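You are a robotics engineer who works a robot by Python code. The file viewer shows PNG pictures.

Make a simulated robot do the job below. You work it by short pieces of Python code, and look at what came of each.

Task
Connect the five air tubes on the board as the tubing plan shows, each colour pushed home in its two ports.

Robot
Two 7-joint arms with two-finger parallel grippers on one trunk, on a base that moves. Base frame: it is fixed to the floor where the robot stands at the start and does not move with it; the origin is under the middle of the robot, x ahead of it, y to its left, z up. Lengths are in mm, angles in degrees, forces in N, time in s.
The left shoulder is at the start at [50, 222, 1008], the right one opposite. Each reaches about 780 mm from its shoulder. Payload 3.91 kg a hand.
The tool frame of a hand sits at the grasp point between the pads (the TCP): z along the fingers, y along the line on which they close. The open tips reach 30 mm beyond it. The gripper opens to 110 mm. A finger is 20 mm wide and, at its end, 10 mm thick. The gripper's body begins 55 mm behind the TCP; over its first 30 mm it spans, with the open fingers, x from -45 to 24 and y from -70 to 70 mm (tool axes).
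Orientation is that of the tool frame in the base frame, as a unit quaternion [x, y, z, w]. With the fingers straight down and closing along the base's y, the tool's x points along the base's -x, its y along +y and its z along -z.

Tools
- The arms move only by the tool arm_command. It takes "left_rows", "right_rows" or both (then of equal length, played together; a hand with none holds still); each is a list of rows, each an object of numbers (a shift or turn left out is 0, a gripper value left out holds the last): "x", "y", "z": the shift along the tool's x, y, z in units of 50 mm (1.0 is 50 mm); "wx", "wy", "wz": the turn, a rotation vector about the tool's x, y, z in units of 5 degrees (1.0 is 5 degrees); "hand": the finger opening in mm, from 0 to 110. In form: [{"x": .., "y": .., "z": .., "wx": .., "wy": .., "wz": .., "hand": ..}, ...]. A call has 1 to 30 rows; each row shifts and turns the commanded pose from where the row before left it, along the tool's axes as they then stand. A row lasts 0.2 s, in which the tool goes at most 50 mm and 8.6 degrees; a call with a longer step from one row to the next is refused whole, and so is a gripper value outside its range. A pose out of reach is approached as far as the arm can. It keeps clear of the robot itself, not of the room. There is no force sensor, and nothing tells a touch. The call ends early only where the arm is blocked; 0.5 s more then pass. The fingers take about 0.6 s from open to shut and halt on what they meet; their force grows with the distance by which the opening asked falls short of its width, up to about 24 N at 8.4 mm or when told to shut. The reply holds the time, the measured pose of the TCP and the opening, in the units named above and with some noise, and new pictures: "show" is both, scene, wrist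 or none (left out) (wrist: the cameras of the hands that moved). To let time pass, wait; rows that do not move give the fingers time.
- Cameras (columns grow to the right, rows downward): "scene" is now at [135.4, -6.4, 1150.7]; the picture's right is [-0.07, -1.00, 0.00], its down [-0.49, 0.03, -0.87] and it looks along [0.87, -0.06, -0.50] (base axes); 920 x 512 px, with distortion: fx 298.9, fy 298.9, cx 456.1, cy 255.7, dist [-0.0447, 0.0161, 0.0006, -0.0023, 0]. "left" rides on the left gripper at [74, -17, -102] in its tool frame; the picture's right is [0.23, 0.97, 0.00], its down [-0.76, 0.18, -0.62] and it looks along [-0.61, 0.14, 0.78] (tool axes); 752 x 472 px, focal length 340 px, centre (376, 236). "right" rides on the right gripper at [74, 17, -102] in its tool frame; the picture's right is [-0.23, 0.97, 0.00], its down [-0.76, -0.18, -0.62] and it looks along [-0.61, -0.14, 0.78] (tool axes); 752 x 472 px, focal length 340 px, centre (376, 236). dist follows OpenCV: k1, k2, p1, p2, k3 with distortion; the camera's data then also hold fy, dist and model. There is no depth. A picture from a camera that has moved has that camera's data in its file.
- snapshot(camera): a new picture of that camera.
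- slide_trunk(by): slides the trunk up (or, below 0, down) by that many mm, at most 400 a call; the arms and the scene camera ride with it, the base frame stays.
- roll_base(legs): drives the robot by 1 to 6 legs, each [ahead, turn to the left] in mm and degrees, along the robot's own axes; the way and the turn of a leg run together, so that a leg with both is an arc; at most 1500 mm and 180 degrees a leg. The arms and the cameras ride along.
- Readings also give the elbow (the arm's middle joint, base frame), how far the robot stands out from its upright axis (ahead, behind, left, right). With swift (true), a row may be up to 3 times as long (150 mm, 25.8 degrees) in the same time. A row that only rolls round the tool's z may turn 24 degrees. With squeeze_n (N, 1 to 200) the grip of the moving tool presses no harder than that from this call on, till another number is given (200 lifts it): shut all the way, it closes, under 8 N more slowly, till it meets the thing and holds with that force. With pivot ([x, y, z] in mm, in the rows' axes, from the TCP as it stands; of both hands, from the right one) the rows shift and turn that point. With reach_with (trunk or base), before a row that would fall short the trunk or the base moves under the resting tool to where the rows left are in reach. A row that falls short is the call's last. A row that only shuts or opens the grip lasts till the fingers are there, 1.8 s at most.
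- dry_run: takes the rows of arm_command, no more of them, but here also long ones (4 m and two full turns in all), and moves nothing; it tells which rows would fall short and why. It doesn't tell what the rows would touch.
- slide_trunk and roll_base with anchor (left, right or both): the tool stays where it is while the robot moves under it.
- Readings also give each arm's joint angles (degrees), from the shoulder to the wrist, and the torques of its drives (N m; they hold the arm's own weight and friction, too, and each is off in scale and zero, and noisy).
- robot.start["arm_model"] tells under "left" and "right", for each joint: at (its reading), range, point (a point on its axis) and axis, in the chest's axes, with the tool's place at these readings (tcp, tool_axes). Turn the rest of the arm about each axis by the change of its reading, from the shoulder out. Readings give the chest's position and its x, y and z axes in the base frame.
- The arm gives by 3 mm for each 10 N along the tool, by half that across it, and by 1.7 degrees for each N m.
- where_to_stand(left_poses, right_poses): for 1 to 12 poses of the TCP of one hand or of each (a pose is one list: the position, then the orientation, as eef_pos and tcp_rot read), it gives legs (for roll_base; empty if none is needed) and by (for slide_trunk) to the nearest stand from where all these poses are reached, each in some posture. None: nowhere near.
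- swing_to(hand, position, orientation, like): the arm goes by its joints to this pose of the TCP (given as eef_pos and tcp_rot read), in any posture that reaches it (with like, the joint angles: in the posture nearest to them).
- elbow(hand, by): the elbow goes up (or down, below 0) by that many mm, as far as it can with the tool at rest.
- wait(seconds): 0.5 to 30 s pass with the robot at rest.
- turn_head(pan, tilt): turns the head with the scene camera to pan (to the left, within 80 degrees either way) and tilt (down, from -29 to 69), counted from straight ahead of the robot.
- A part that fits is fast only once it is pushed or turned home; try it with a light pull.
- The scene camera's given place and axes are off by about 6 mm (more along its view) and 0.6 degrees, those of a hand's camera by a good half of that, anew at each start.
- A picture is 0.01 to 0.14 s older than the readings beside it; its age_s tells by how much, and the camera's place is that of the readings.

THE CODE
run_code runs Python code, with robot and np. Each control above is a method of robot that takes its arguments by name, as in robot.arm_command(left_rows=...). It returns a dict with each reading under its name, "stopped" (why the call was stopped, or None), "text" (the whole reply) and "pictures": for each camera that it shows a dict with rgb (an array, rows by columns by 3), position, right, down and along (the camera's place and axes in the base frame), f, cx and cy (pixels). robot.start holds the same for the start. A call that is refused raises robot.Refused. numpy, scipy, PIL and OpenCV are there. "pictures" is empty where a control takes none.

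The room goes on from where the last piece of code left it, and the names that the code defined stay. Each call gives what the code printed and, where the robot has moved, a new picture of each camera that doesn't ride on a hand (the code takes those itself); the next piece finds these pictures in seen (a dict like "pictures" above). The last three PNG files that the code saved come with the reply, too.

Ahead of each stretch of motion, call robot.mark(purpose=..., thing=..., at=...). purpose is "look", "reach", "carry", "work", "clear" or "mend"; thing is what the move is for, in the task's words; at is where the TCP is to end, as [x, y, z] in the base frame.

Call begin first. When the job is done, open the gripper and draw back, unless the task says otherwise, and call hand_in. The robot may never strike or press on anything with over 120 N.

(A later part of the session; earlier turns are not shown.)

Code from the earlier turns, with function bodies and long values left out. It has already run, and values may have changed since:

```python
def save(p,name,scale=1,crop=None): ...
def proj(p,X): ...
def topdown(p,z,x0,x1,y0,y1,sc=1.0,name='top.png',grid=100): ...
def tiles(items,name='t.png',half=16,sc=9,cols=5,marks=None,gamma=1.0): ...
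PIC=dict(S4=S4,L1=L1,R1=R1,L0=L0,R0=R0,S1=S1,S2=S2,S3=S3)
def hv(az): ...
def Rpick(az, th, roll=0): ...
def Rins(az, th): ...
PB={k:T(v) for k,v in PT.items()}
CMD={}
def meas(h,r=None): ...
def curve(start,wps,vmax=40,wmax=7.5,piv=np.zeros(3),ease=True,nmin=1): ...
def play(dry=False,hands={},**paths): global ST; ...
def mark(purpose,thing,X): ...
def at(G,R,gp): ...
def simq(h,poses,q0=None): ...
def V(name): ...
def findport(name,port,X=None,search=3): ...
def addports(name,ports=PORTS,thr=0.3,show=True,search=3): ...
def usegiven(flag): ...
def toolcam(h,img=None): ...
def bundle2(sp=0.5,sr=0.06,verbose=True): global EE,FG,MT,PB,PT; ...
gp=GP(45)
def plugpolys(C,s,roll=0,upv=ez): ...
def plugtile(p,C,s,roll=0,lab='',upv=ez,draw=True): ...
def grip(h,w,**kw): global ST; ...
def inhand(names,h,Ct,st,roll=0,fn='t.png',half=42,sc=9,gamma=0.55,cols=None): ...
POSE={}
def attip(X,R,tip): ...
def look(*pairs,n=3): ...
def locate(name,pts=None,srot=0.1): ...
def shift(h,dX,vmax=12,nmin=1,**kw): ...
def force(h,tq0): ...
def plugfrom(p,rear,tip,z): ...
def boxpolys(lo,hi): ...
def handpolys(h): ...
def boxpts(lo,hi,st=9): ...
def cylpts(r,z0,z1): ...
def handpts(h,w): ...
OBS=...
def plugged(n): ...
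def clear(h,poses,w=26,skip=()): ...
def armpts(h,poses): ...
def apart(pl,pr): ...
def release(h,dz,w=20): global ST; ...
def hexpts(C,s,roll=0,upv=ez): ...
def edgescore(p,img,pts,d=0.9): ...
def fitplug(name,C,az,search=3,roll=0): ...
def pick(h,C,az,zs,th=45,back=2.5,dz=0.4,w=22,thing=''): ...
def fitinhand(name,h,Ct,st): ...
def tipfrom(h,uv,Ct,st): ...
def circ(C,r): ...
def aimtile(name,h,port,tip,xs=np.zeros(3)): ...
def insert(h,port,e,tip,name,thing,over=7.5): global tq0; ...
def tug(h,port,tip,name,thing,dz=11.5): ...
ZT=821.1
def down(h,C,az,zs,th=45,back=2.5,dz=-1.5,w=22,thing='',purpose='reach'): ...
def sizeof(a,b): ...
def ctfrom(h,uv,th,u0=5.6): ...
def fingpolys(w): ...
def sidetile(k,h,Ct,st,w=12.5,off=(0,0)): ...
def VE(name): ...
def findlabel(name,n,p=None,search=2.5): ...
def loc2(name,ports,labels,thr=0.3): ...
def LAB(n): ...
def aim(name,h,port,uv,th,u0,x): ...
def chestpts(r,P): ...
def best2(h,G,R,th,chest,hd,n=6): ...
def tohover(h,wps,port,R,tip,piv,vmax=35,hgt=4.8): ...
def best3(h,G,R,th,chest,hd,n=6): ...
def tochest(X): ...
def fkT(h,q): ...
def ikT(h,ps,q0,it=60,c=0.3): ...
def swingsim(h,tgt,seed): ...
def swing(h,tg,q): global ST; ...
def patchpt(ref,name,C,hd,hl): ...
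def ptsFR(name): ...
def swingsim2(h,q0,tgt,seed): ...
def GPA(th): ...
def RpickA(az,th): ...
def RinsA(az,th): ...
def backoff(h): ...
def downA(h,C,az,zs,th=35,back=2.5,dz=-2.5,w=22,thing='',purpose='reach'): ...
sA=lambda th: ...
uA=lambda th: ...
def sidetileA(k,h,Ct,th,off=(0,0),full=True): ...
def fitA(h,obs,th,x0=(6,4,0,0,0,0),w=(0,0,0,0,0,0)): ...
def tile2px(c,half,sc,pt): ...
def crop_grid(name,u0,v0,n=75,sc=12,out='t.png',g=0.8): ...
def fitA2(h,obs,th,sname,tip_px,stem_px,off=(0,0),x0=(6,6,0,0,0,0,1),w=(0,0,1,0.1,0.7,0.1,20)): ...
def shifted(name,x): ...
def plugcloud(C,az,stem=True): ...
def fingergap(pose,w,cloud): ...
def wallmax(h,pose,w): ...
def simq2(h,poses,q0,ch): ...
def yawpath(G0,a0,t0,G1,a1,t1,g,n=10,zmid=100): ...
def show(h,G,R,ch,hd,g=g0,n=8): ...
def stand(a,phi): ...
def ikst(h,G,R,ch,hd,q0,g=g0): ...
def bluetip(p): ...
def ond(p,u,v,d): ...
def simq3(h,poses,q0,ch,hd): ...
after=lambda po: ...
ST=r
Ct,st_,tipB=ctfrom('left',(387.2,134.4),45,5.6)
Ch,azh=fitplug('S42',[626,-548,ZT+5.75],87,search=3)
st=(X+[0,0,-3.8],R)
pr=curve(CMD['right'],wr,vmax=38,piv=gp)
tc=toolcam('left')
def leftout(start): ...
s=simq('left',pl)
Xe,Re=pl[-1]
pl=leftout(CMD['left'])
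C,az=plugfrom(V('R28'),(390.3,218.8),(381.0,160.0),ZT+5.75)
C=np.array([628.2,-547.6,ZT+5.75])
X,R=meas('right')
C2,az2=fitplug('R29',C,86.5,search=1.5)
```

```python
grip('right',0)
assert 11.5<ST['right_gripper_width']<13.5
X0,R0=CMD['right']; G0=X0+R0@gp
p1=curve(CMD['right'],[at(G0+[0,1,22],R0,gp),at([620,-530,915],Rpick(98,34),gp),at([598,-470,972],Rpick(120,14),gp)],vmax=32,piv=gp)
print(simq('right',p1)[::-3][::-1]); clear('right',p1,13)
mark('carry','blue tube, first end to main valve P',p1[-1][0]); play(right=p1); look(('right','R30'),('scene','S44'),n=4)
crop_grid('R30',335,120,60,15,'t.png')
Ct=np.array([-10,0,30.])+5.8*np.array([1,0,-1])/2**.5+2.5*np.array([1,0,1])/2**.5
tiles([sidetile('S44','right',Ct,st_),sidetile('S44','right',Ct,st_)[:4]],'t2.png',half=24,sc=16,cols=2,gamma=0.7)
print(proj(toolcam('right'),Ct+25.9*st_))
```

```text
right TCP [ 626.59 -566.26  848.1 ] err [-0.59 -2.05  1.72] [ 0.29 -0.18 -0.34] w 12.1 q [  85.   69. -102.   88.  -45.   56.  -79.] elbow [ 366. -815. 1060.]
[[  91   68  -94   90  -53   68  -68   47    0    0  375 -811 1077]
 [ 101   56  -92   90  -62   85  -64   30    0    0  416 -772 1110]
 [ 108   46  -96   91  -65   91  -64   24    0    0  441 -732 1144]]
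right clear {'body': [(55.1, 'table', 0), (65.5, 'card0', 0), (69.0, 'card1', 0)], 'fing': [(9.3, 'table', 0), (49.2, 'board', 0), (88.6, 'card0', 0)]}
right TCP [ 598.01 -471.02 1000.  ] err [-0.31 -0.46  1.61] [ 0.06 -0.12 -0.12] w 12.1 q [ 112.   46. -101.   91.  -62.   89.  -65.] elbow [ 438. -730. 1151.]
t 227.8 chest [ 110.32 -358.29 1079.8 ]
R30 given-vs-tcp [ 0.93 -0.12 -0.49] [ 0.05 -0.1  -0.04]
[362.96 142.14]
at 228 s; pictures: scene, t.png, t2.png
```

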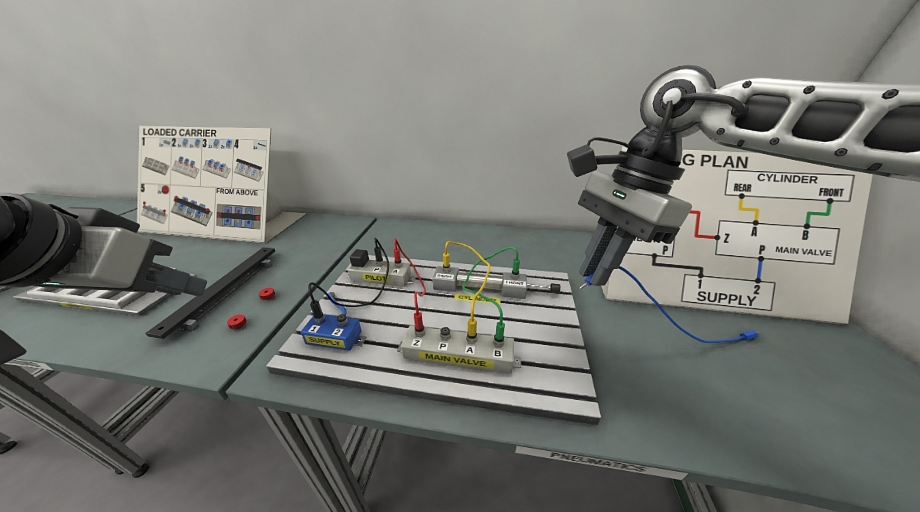

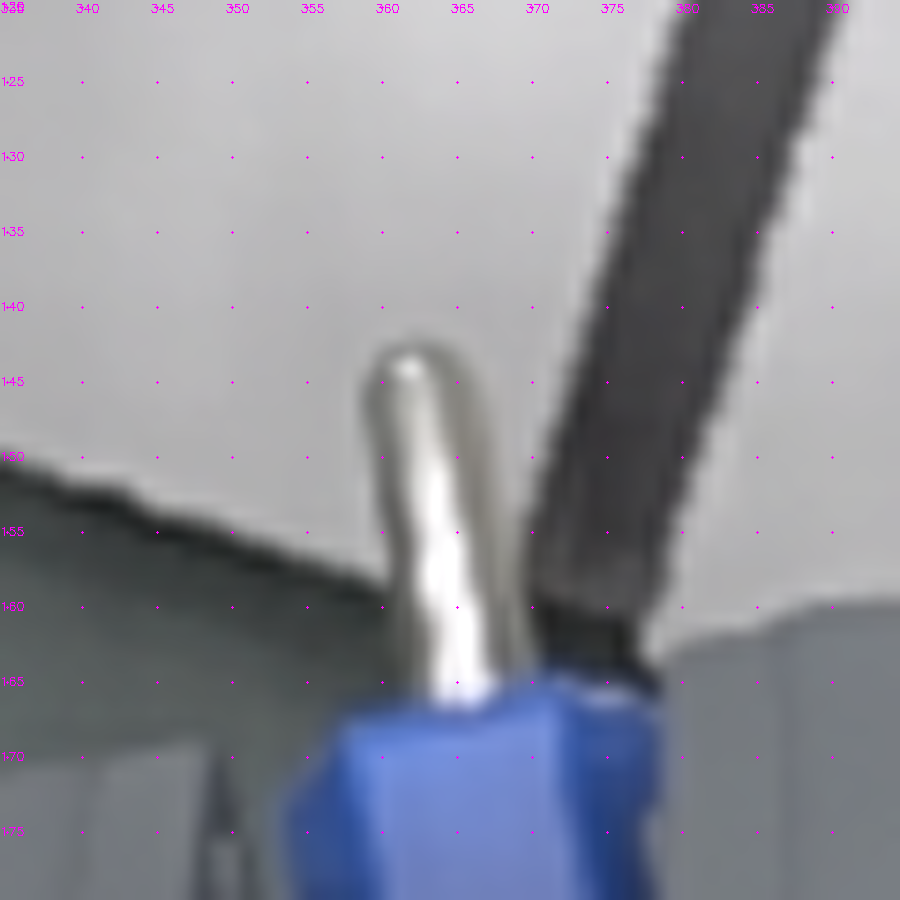

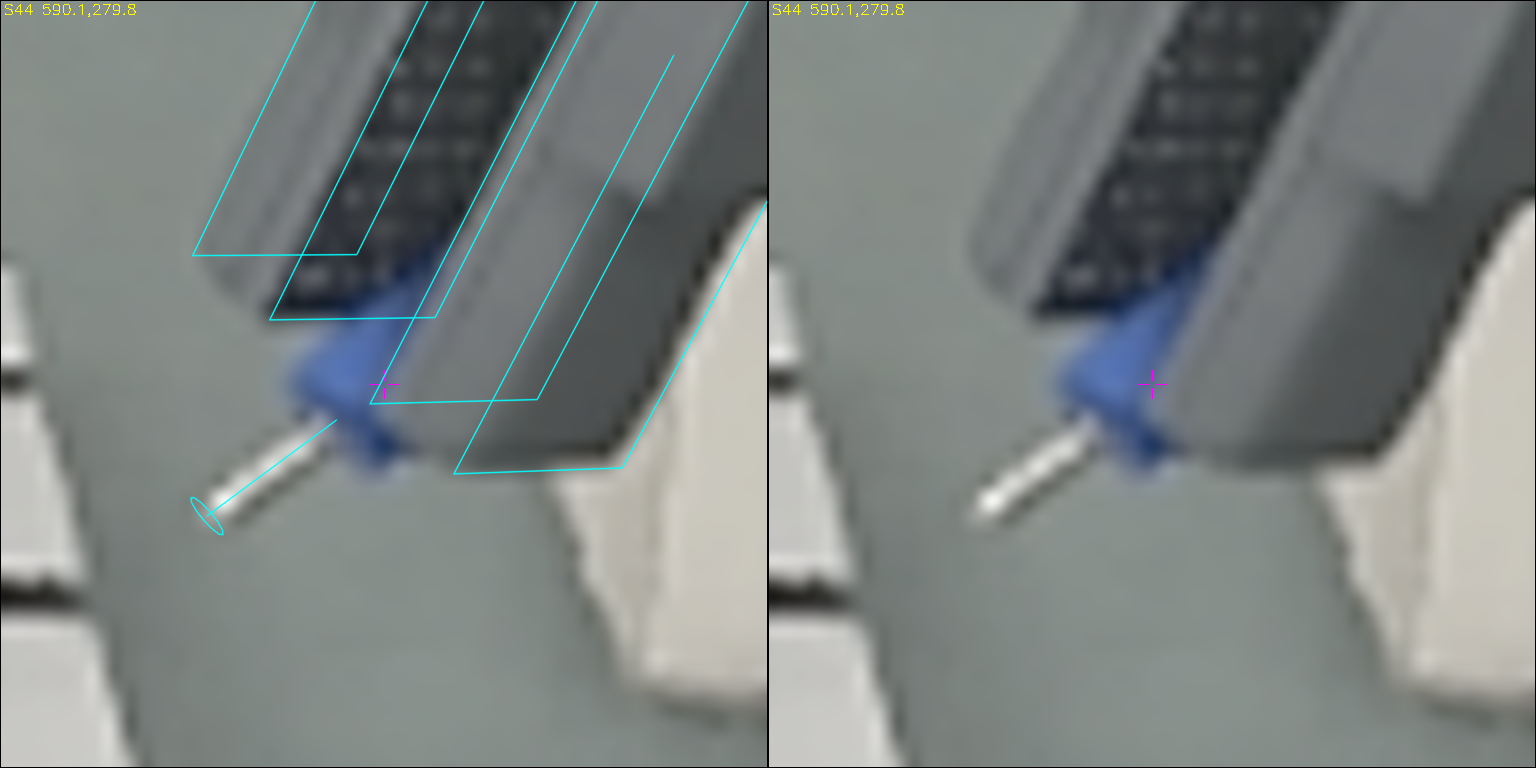

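```python
Ct,st_,tipB=ctfrom('right',(362.2,142.8),45,5.6); print(Ct,tipB)
Ri=Rins(4,45)
ps=tohover('right',[at([560,-380,992],Rpick(150,-15),gp),at([545,-290,985],Rpick(178,-40),gp)],'P',Ri,tipB,gp)
print(len(ps)); print(simq('right',ps+[attip(PB['P']+[0,0,-20],Ri,tipB)])[::-3][::-1]); clear('right',ps+[attip(PB['P']+[0,0,-14],Ri,tipB)],19); apart([CMD['left']],ps)
print(np.array([X+R@tipB for X,R in ps]).round())
```

```text
[-4.38  0.   27.7 ] [13.94 -0.43 46.02]
18
[[ 112   45 -101   92  -64   89  -66   26    0    0  439 -726 1160]
 [ 118   35 -103   98  -70   90  -65   25    0    0  450 -680 1194]
 [ 122   23 -105  104  -77   89  -67   26    0    0  452 -624 1226]
 [ 125   14 -107  110  -90   85  -66   30    0    0  448 -577 1243]
 [ 121    6 -111  114 -109   81  -62   29    0    0  456 -535 1226]
 [ 116    5 -113  114 -116   81  -59   28    0    0  467 -527 1202]
 [ 110    3 -115  114 -122   82  -57   26    0    0  476 -519 1176]]
right clear {'body': [(62.1, 'plugA', 18), (62.7, 'plugB', 18), (65.8, 'plugZ', 18)], 'fing': [(1.6, 'P', 18), (9.9, 'plugA', 18), (12.0, 'plugZ', 18)]}
apart [392 367 337 308 284 263 248 237 229 224 211 199 194 193 194 195 196 197]
[[ 582. -444.  959.]
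 [ 575. -434.  962.]
 [ 566. -421.  964.]
 [ 559. -407.  967.]
 [ 554. -394.  968.]
 [ 549. -380.  968.]
 [ 547. -367.  967.]
 [ 544. -352.  965.]
 [ 543. -337.  964.]
 [ 542. -321.  962.]
 [ 542. -303.  959.]
 [ 545. -283.  950.]
 [ 550. -272.  926.]
 [ 553. -267.  914.]
 [ 553. -267.  906.]
 [ 553. -267.  897.]
 [ 553. -267.  890.]
 [ 553. -267.  887.]]
at 228 s; pictures: none, as the robot has not moved
```

```python
mark('carry','blue tube, first end to main valve P',ps[-1][0]); play(right=ps); look(('right','R31'),('scene','S45'),n=4)
save(PIC['R31'],'a.png',2)
x=loc2('R31',['P'],['A','P','B','Z']); tipB,e=aim('R31','right','P',(362.2,142.8),45,5.6,x)
tiles([aimtile('R31','right','P',tipB,x[:3])],'t2.png',half=36,sc=11,cols=1,gamma=0.7)
```

```text
right TCP [ 530.58 -270.27  929.9 ] err [ 0.48 -1.74  0.74] [0.29 0.07 0.13] w 12.1 q [ 116.    4. -114.  114. -117.   80.  -58.] elbow [ 468. -523. 1197.]
t 231.7 chest [ 111.62 -359.6  1077.4 ]
R31 given-vs-tcp [-0.03  1.2   0.05] [0.02 0.05 0.03]
P [-0.56 -1.42] 0.43 | lab A [ 0.44 -1.44] 39 | lab P [ 0.08 -1.6 ] 36 | lab B [ 0.52 -1.16] 41 | lab Z [ 0.11 -1.62] 48 | 
R31 shift [-0.82  1.62  0.4 ] rot [ 0.06  0.   -0.07] sd [0.23 0.27 0.26] res [ 0.13 -0.16  0.3   0.15 -0.23 -0.02 -0.18  0.02]
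offset [-0.39  0.15  5.92]
at 232 s; pictures: scene, a.png, t2.png
```

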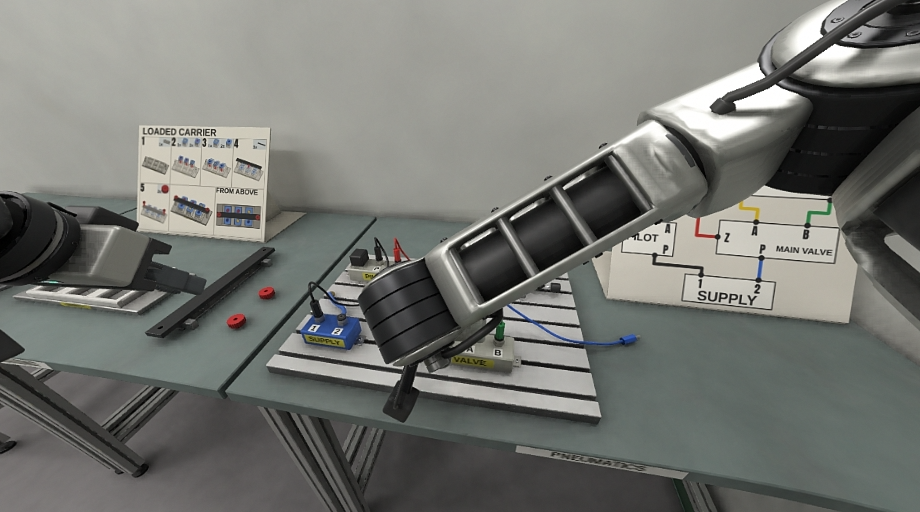

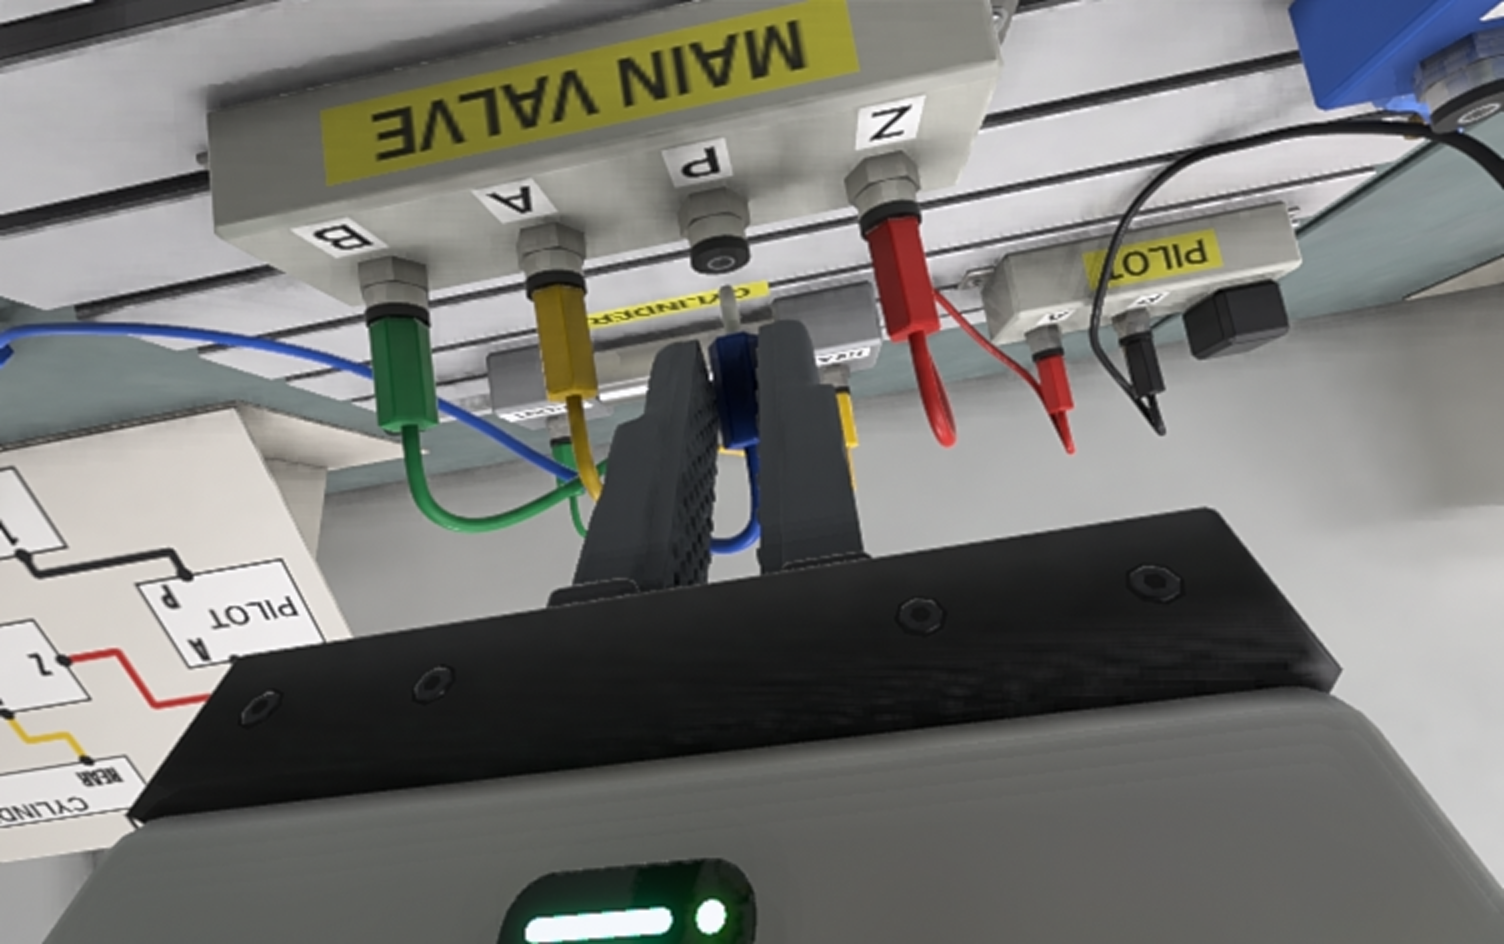

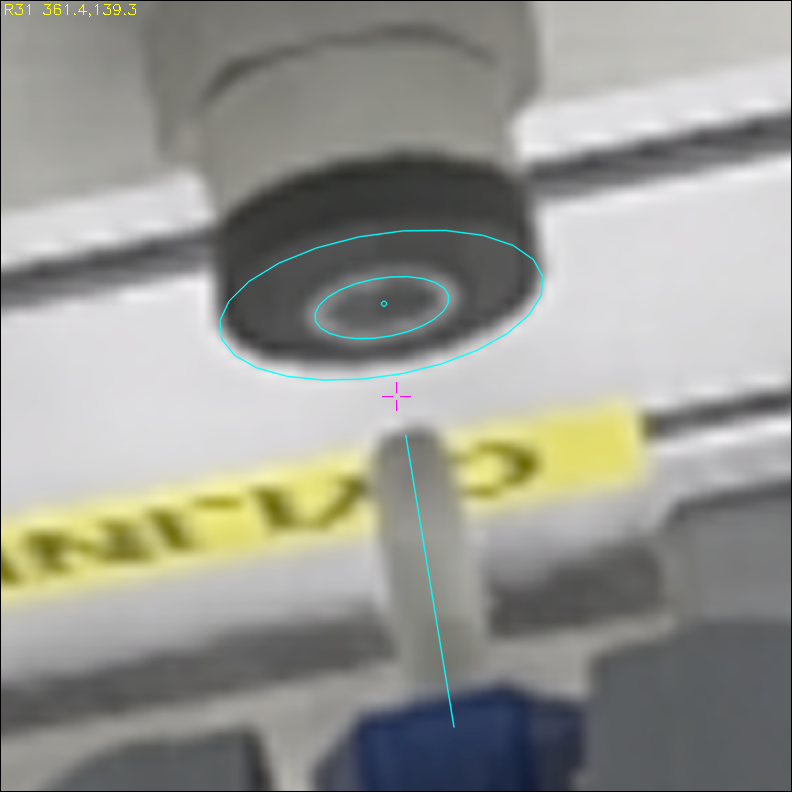

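```python
insert('right','P',e,tipB,'R32','blue tube, push home in main valve P',over=7.2)
x=loc2('R32',[],['A','P','B','Z']); X,R=POSE['R32']['right']; print('tip',X+x[:3]+R@tipB-PB['P'])
save(PIC['R32'],'a.png',4,crop=(190,60,520,290))
```

```text
right TCP [ 530.61 -269.11  909.8 ] err [ 0.13 -0.43  7.36] [ 0.09 -0.89  0.02] w 12.0 q [ 113.    2. -116.  114. -120.   80.  -56.] elbow [ 468. -518. 1189.]
t 234.0 chest [ 109.11 -360.36 1076.5 ]
R32 given-vs-tcp [-0.13 -1.02 -1.8 ] [ 0.05  0.03 -0.03]
tip read [  1.18  -0.5  -14.2 ] F [  5.2    1.42 -17.66]
lab A [-0.18  0.27] 31 | lab P [-0.38 -0.33] 21 | lab B [-0.12  0.98] 33 | lab Z [-0.34 -0.74] 37 | 
R32 shift [-1.64  0.53  0.88] rot [ 0.01 -0.   -0.07] sd [0.21 0.26 0.25] res [ 0.13 -0.06  0.28  0.04 -0.24  0.02 -0.17  0.02]
tip [ -0.46   0.03 -13.31]
at 234 s; pictures: scene, a.png
```

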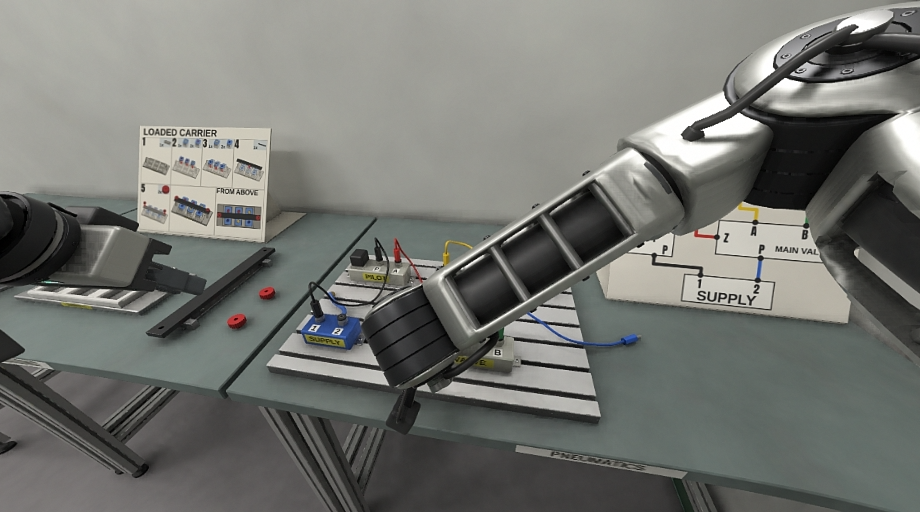

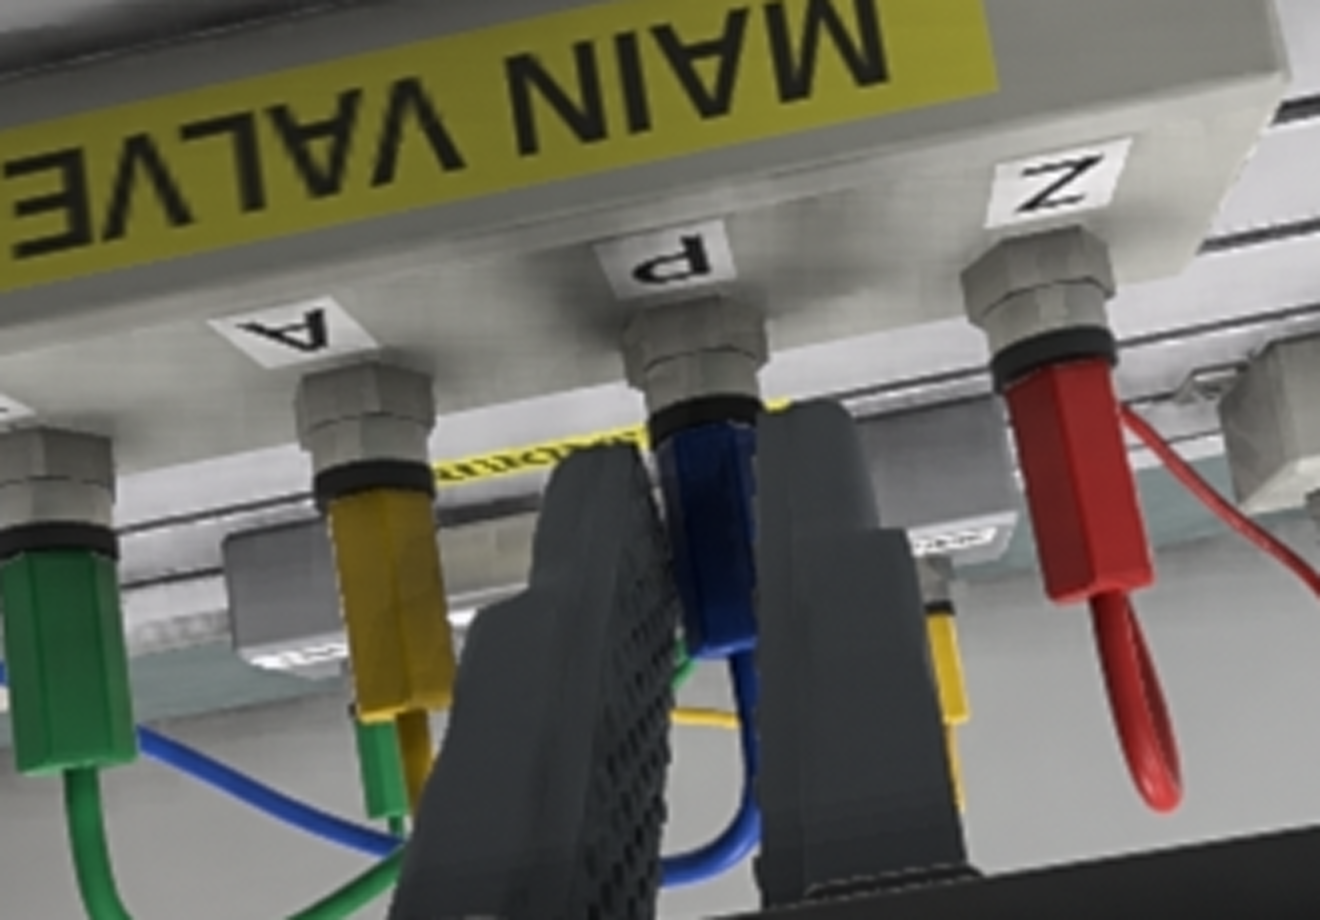

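```python
tug('right','P',tipB,'R33','blue tube in main valve P',dz=10.8)
x=loc2('R33',[],['A','P','B','Z']); X,R=POSE['R33']['right']; print('tip',X+x[:3]+R@tipB-PB['P'])
tiles([(V(k),368,175,k) for k in('R32','R33')],'t2.png',half=40,sc=7,cols=2,gamma=0.7)
look(('scene','S46'),n=4)
topdown(V('S46'),ZT+5.75,540,720,-640,-380,5,'t.png',20);
```

```text
right TCP [ 531.41 -270.09  910.7 ] err [ 0.93 -1.41 -2.54] [-0.08  0.27  0.22] w 12.0 q [ 114.    3. -116.  114. -119.   80.  -57.] elbow [ 471. -521. 1188.]
t 235.3 chest [ 111.76 -359.2  1075.9 ]
R33 given-vs-tcp [ 0.73  1.03 -0.76] [ 0.1  -0.13 -0.1 ]
tip read [  1.11  -1.53 -13.77] F [-0.91 -1.76  7.16]
lab A [ 0.6 -1. ] 33 | lab P [ 0.44 -1.35] 24 | lab B [ 0.69 -0.42] 35 | lab Z [ 0.5  -1.54] 40 | 
R33 shift [-1.74  1.48  0.61] rot [ 0.01  0.   -0.07] sd [0.21 0.26 0.25] res [ 0.24 -0.06  0.27  0.05 -0.3   0.02 -0.19 -0.  ]
tip [ -0.63  -0.05 -13.16]
at 235 s; pictures: scene, t2.png, t.png
```

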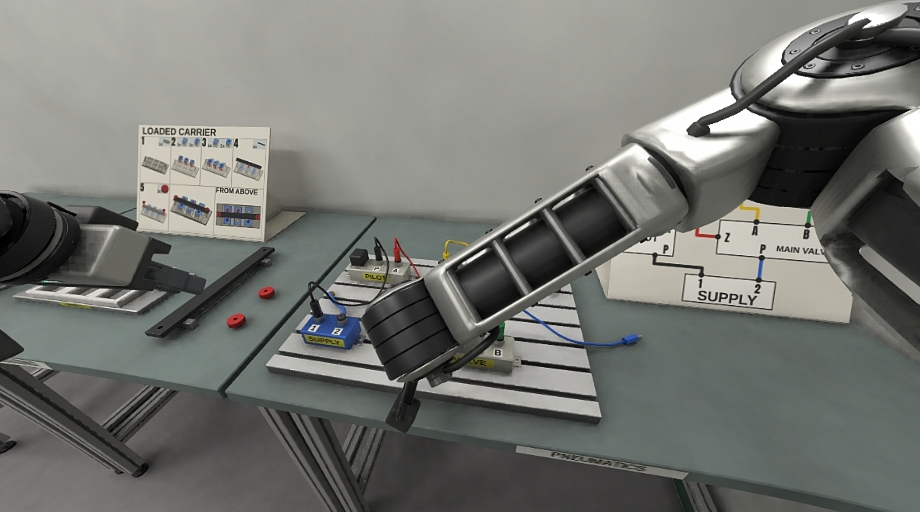

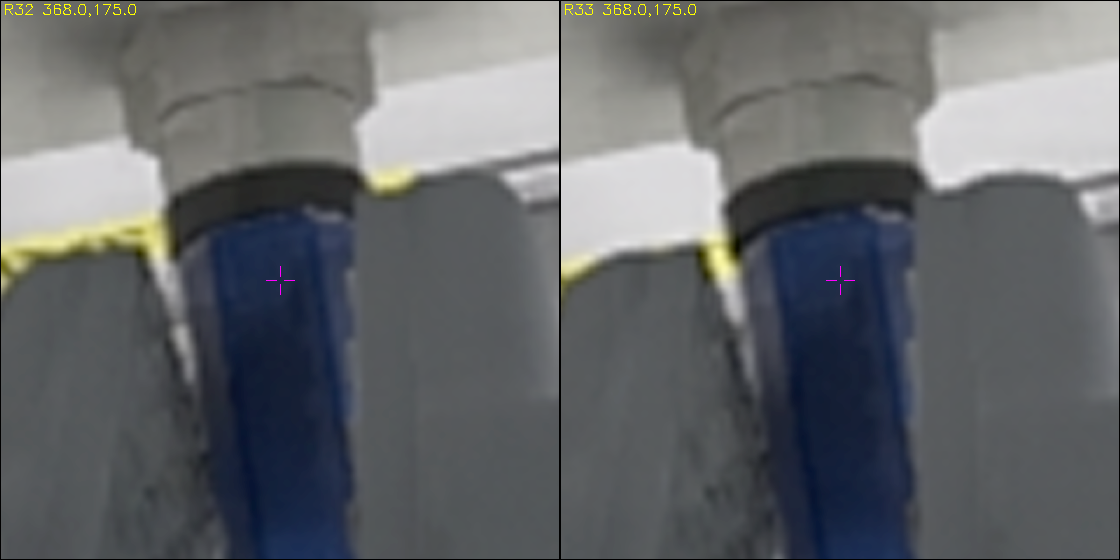

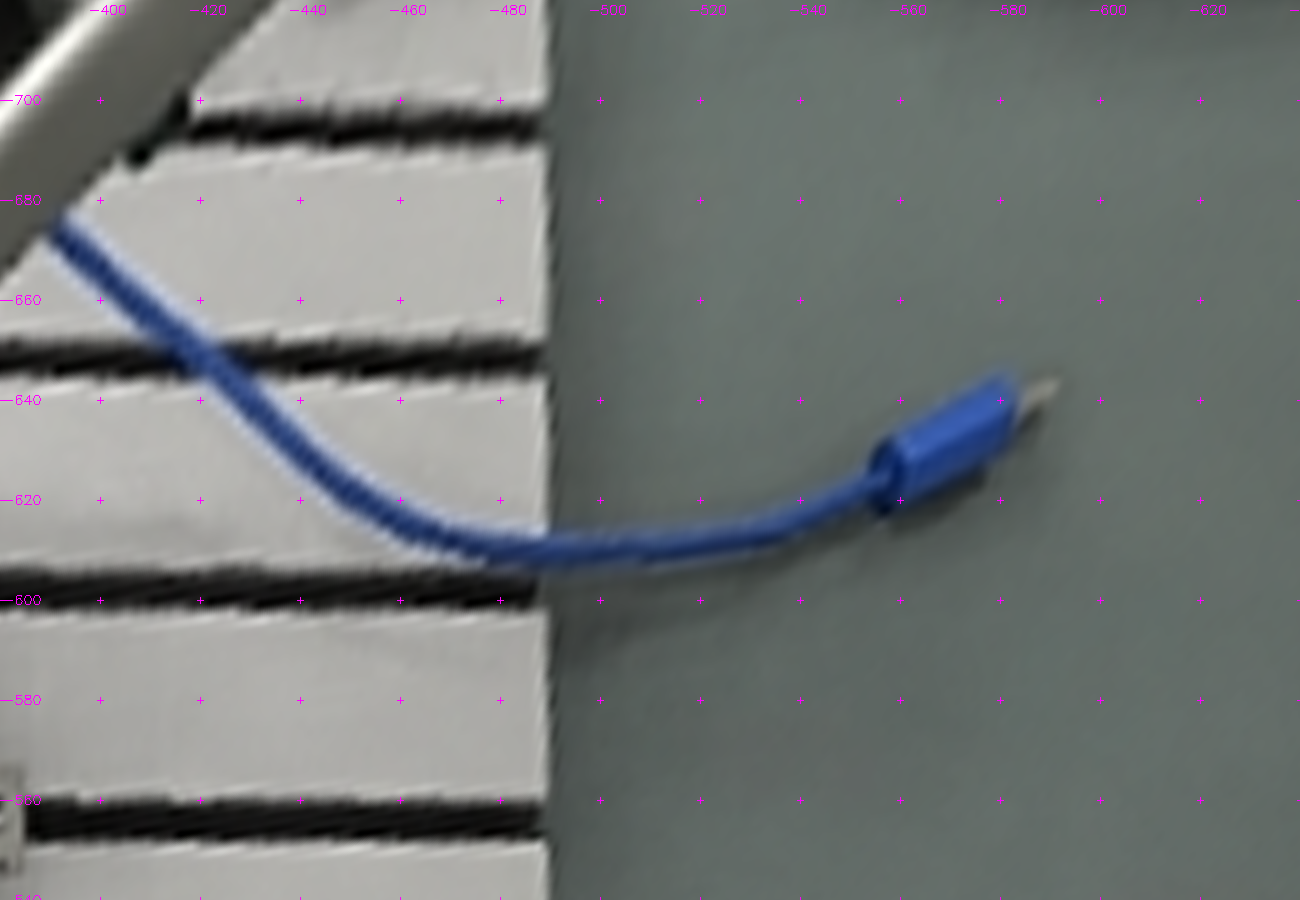

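```python
plugged('P')
for n in('Z','P','A','B','S1'): OBS['u'+n]=(PB[n]+[-5,-10,20],PB[n]+[45,10,66])
C2,az2=fitplug('S46',[630.5,-568.5,ZT+5.75],-62,search=2)
thA=37; g37=GPA(thA); Ra=RpickA(-62,thA)
X,R=CMD['right']; st=(X+[0,0,-3.2],R)
def rightout(start):
    sv=CMD['right']; CMD['right']=start; b=backoff('right'); CMD['right']=sv
    return curve(start,b+[at([520,-310,978],Rpick(175,-42),g37),at([560,-440,975],Rpick(148,-38),g37),at([612,-540,915],Rpick(122,-37),g37),at(C2-6*hv(-62)+[0,0,48],Ra,g37)],vmax=38,piv=g37)
pr=rightout(st); fin=at(C2,Ra,g37); s=simq('right',pr+[fin]); print(len(pr)); print(s[::-3][::-1]); clear('right',pr[1:]+[fin],22); 
Ri=RinsA(33,thA); tipA=np.array([10,0,30.])+5.6*uA(thA)+(3+25.9)*sA(thA)
p2=curve(fin,[at(C2+[0,0,22],Ra,g37),at([610,-520,950],Rpick(110,-25),g37),at([575,-380,1090],Rpick(85,5),g37),at([556,-200,1075],Rpick(52,38),g37),at([551,-110,985],Rpick(35,52),g37),attip(PB['S2']+[0,0,32],Ri,tipA)],vmax=38,piv=g37)+[attip(PB['S2']+[0,0,z],Ri,tipA) for z in(5,-14)]
s2=simq('right',p2,s[-1][:7]); print(len(p2)); print(s2[::-3][::-1]); clear('right',p2[2:],20); apart([CMD['left']],p2)
```

```text
S46 C [ 630.56 -567.55  826.85] az -60.3 score 6.7
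14
[[ 122    7 -107  118 -106   85  -59   26    0    0  454 -540 1229]
 [ 128   19 -110  121  -95   89  -54   23    0    0  442 -605 1247]
 [ 127   29 -117  118  -93   94  -50   21    0    0  438 -660 1231]
 [ 117   37 -122  109 -100   96  -45   19    0    0  451 -692 1179]
 [ 102   39 -120  103 -112   93  -43   22    0    0  465 -700 1117]]
right clear {'body': [(35.7, 'board', 13), (36.6, 'uB', 10), (47.1, 'valve', 13)], 'fing': [(-0.4, 'table', 13), (11.2, 'uP', 0), (12.9, 'uA', 0)]}
24
[[ 111   40 -115  103 -100   99  -46   16    0    0  454 -703 1156]
 [ 124   34 -112   93  -74  100  -41   15    0    0  440 -682 1212]
 [ 131   28 -108   83  -56   98  -29   17    0    0  429 -654 1248]
 [ 128   27 -101   87  -55   82   -5   33    0    0  436 -645 1242]
 [ 126   22  -99   96  -70   63   27   44    0    0  444 -619 1240]
 [ 125    7 -103  100 -101   55   72   30    0    0  446 -544 1242]
 [ 112   -7 -108   96 -127   63   97   16    0    0  460 -466 1179]
 [ 102   -9 -110   94 -137   66  100   14    0    0  471 -457 1127]]
right clear {'body': [(37.5, 'uZ', 21), (42.6, 'plugZ', 21), (45.3, 'uB', 0)], 'fing': [(2.5, 'S2', 21), (10.2, 'uS1', 19), (12.9, 'supply', 21)]}
apart [394 391 387 381 365 356 352 351 350 348 333 301 270 239 210 184 160 128  96  77  78  80  87  90]
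at 235 s; pictures: none, as the robot has not moved
```

```python
mark('clear','blue tube in main valve P',pr[1][0]); release('right',-3.2,19)
pr=rightout(CMD['right']); mark('reach','blue tube, second end',pr[-1][0])
play(right=pr,hands={'right':[19]*4+[22]*(len(pr)-4)}); look(('right','R34'),('scene','S47'),n=4); save(PIC['R34'],'a.png',1.5)
C,az=fitplug('R34',C2,az2,search=3); tiles([plugtile(V('R34'),C,hv(az),0,'R34')],'t2.png',half=45,sc=9,cols=1,gamma=0.8)
```

```text
right TCP [ 532.27 -270.05  909.8 ] err [ 1.79 -1.37 -0.24] [ 0.02 -0.13  0.06] w 19.2 q [ 114.    3. -116.  114. -119.   80.  -56.] elbow [ 471. -518. 1192.]
right TCP [ 623.93 -553.38  899.  ] err [ 0.91 -0.01  0.17] [ 0.11 -0.14 -0.09] w 22.0 q [ 113.   37. -125.  105. -103.   92.  -44.] elbow [ 457. -694. 1161.]
t 239.4 chest [ 111.29 -359.38 1075.8 ]
R34 given-vs-tcp [-0.27 -0.36 -0.63] [ 0.01  0.1  -0.11]
R34 C [ 632.14 -566.97  826.85] az -62.4 score 6.0
at 239 s; pictures: scene, a.png, t2.png
```

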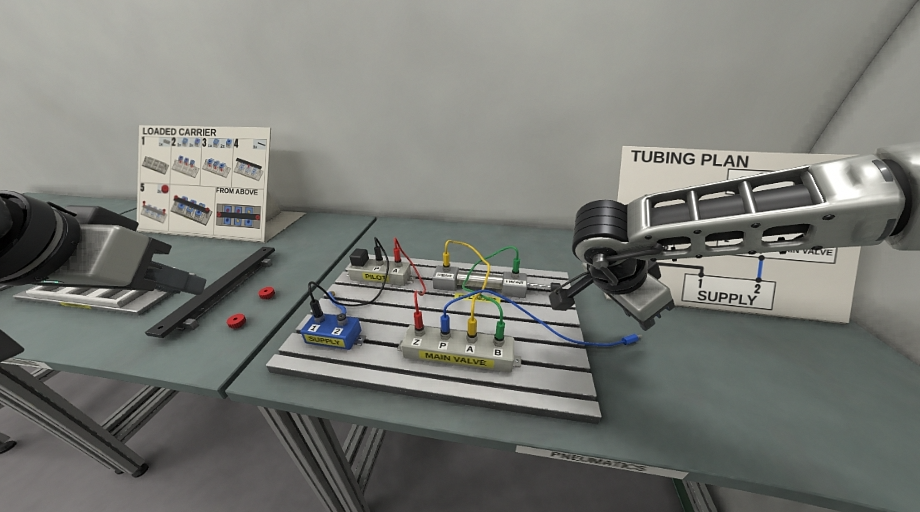

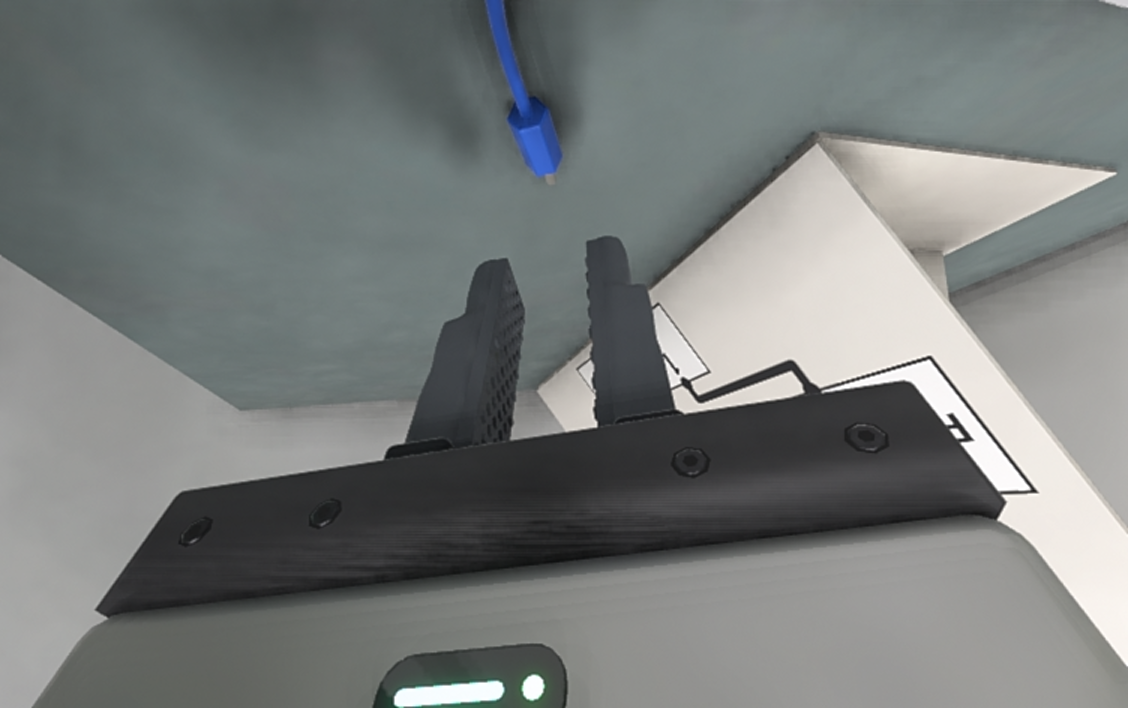

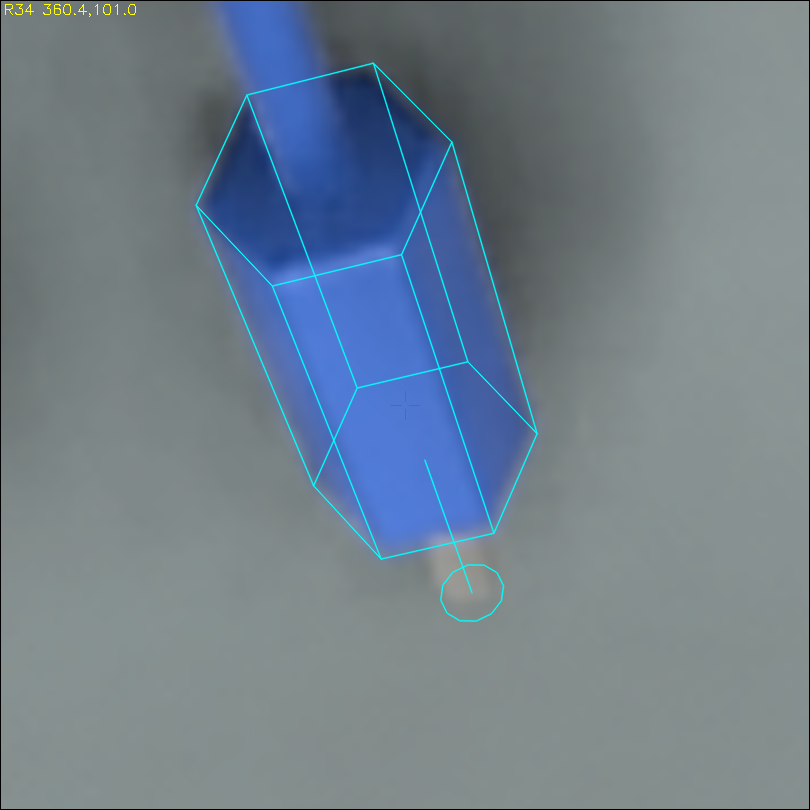

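```python
downA('right',C-[0.5,0,0],-62.4,ZT,thA,back=2.5,dz=-3.2,w=22,thing='blue tube, second end')
look(('right','R35')); X,R=meas('right')
C3,az3=fitplug('R35',C,-62.4,search=2); d=R.T@(C3-X)-[10,0,30]; print('u,s,y',d@uA(thA),d@sA(thA),d[1]); tiles([plugtile(V('R35'),C3,hv(az3),0,'R35')],'t2.png',half=60,sc=7,cols=1,gamma=0.8)
```

```text
right clear {'body': [(32.7, 'board', 0), (43.6, 'valve', 0), (48.5, 'table', 0)], 'fing': [(-3.4, 'table', 0), (43.9, 'board', 0), (80.5, 'card0', 0)]}
right TCP [ 625.13 -556.88  850.3 ] err [-0.69 -1.05  2.42] [ 0.11  0.01 -0.09] w 22.4 q [ 105.   37. -125.  102. -109.   90.  -41.] elbow [ 464. -689. 1130.]
t 240.9 chest [ 110.28 -359.09 1080.2 ]
corner above surface -0.8 F [ 0.25 -0.86 -2.37]
R35 given-vs-tcp [-1.53  0.42  1.35] [-0.11 -0.02  0.02]
R35 C [ 629.94 -565.05  826.85] az -62.2 score 5.0
u,s,y 6.544146098588287 -0.5522910451125976 0.4694660289287183
at 241 s; pictures: scene, t2.png
```

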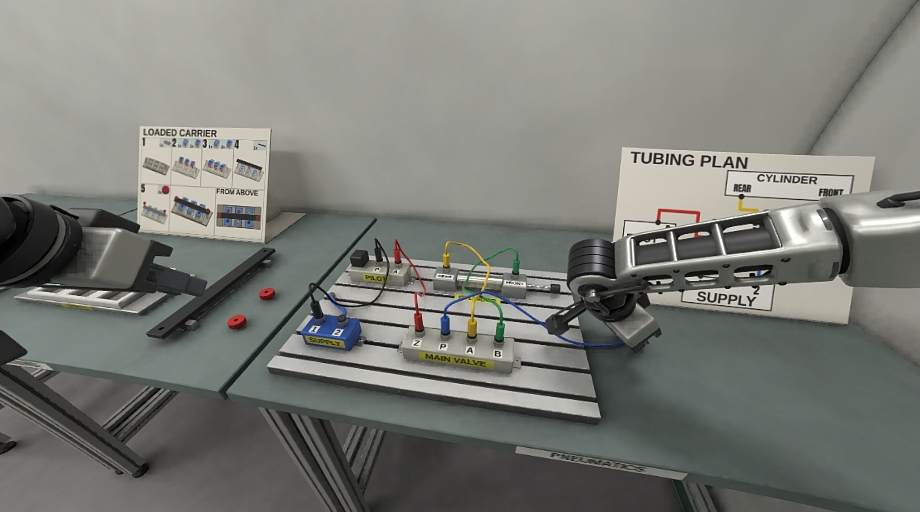

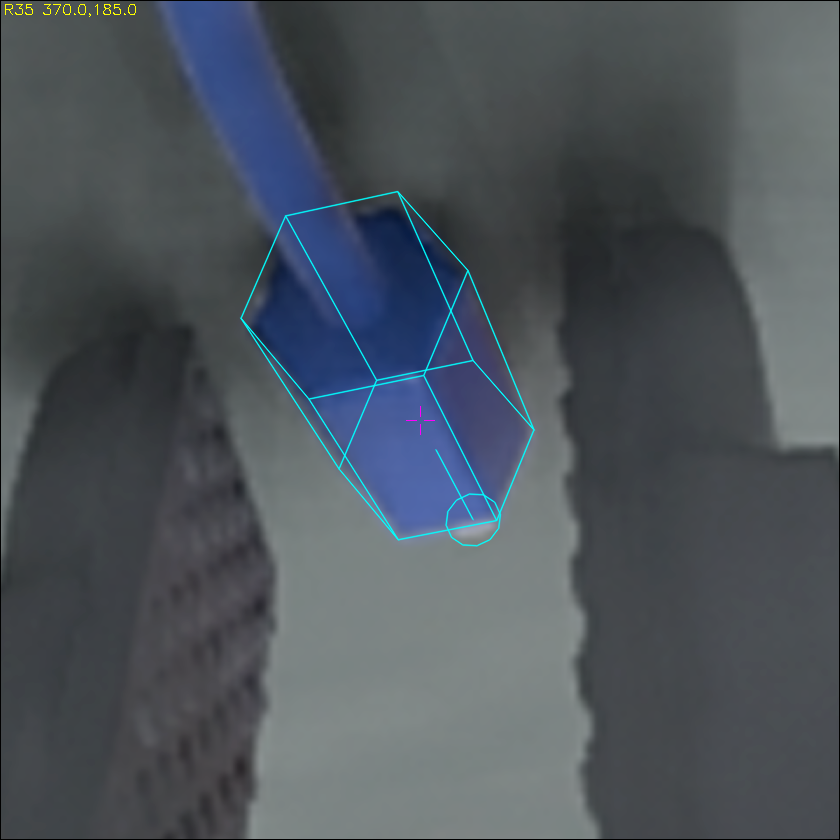

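```python
grip('right',0)
assert 11.5<ST['right_gripper_width']<13.5
X0,R0=CMD['right']; G0=X0+R0@g37
p1=curve(CMD['right'],[at(G0+[-1,3,24],R0,g37),at([612,-515,950],Rpick(108,-22),g37),at([580,-385,1085],Rpick(86,6),g37)],vmax=35,piv=g37)
print(simq('right',p1)[::-3][::-1]); clear('right',p1,13)
mark('carry','blue tube, second end to supply 2',p1[-1][0]); play(right=p1); look(('right','R36'),('scene','S48'),n=5)
crop_grid('R36',335,145,75,12,'t.png')
CtA=np.array([10,0,30.])+5.6*uA(thA)+2.5*sA(thA)
t=sidetileA('S48','right',CtA,thA,full=False); tiles([t,t[:4]],'t2.png',half=24,sc=16,cols=2,gamma=0.7)
print(proj(toolcam('right'),hexpts(CtA,sA(thA),0,uA(thA))).round(1))
```

```text
right TCP [ 624.76 -556.52  850.3 ] err [-1.05 -0.69  2.42] [ 0.01  0.06 -0.15] w 12.4 q [ 105.   37. -125.  102. -109.   90.  -41.] elbow [ 465. -686. 1132.]
[[ 106   39 -118  103 -107   96  -44   19    0    0  461 -698 1138]
 [ 117   37 -112   97  -84   98  -43   17    0    0  448 -694 1185]
 [ 125   33 -108   88  -65   97  -34   18    0    0  437 -677 1223]
 [ 128   29 -104   83  -56   94  -23   21    0    0  433 -657 1241]]
right clear {'body': [(36.8, 'uB', 2), (46.1, 'board', 0), (47.8, 'valve', 0)], 'fing': [(10.2, 'table', 0), (52.1, 'board', 0), (84.9, 'card0', 0)]}
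right TCP [ 579.96 -395.86 1109.2 ] err [ 0.59 -1.89 -0.2 ] [-0.14  0.27  0.02] w 12.4 q [122.  30. -95.  82. -61.  99. -21.] elbow [ 446. -661. 1221.]
t 244.4 chest [ 111.02 -359.8  1076.8 ]
R36 given-vs-tcp [-0.4  -0.19 -0.22] [0.09 0.02 0.06]
[[385.9 187.1]
 [380.6 199.8]
 [366.8 202.5]
 [358.5 192.5]
 [363.8 180.1]
 [377.3 177.4]
 [376.9 165.1]
 [370.7 179.7]
 [354.7 183. ]
 [345.2 171.6]
 [351.4 157.3]
 [367.1 154. ]]
at 244 s; pictures: scene, t.png, t2.png
```

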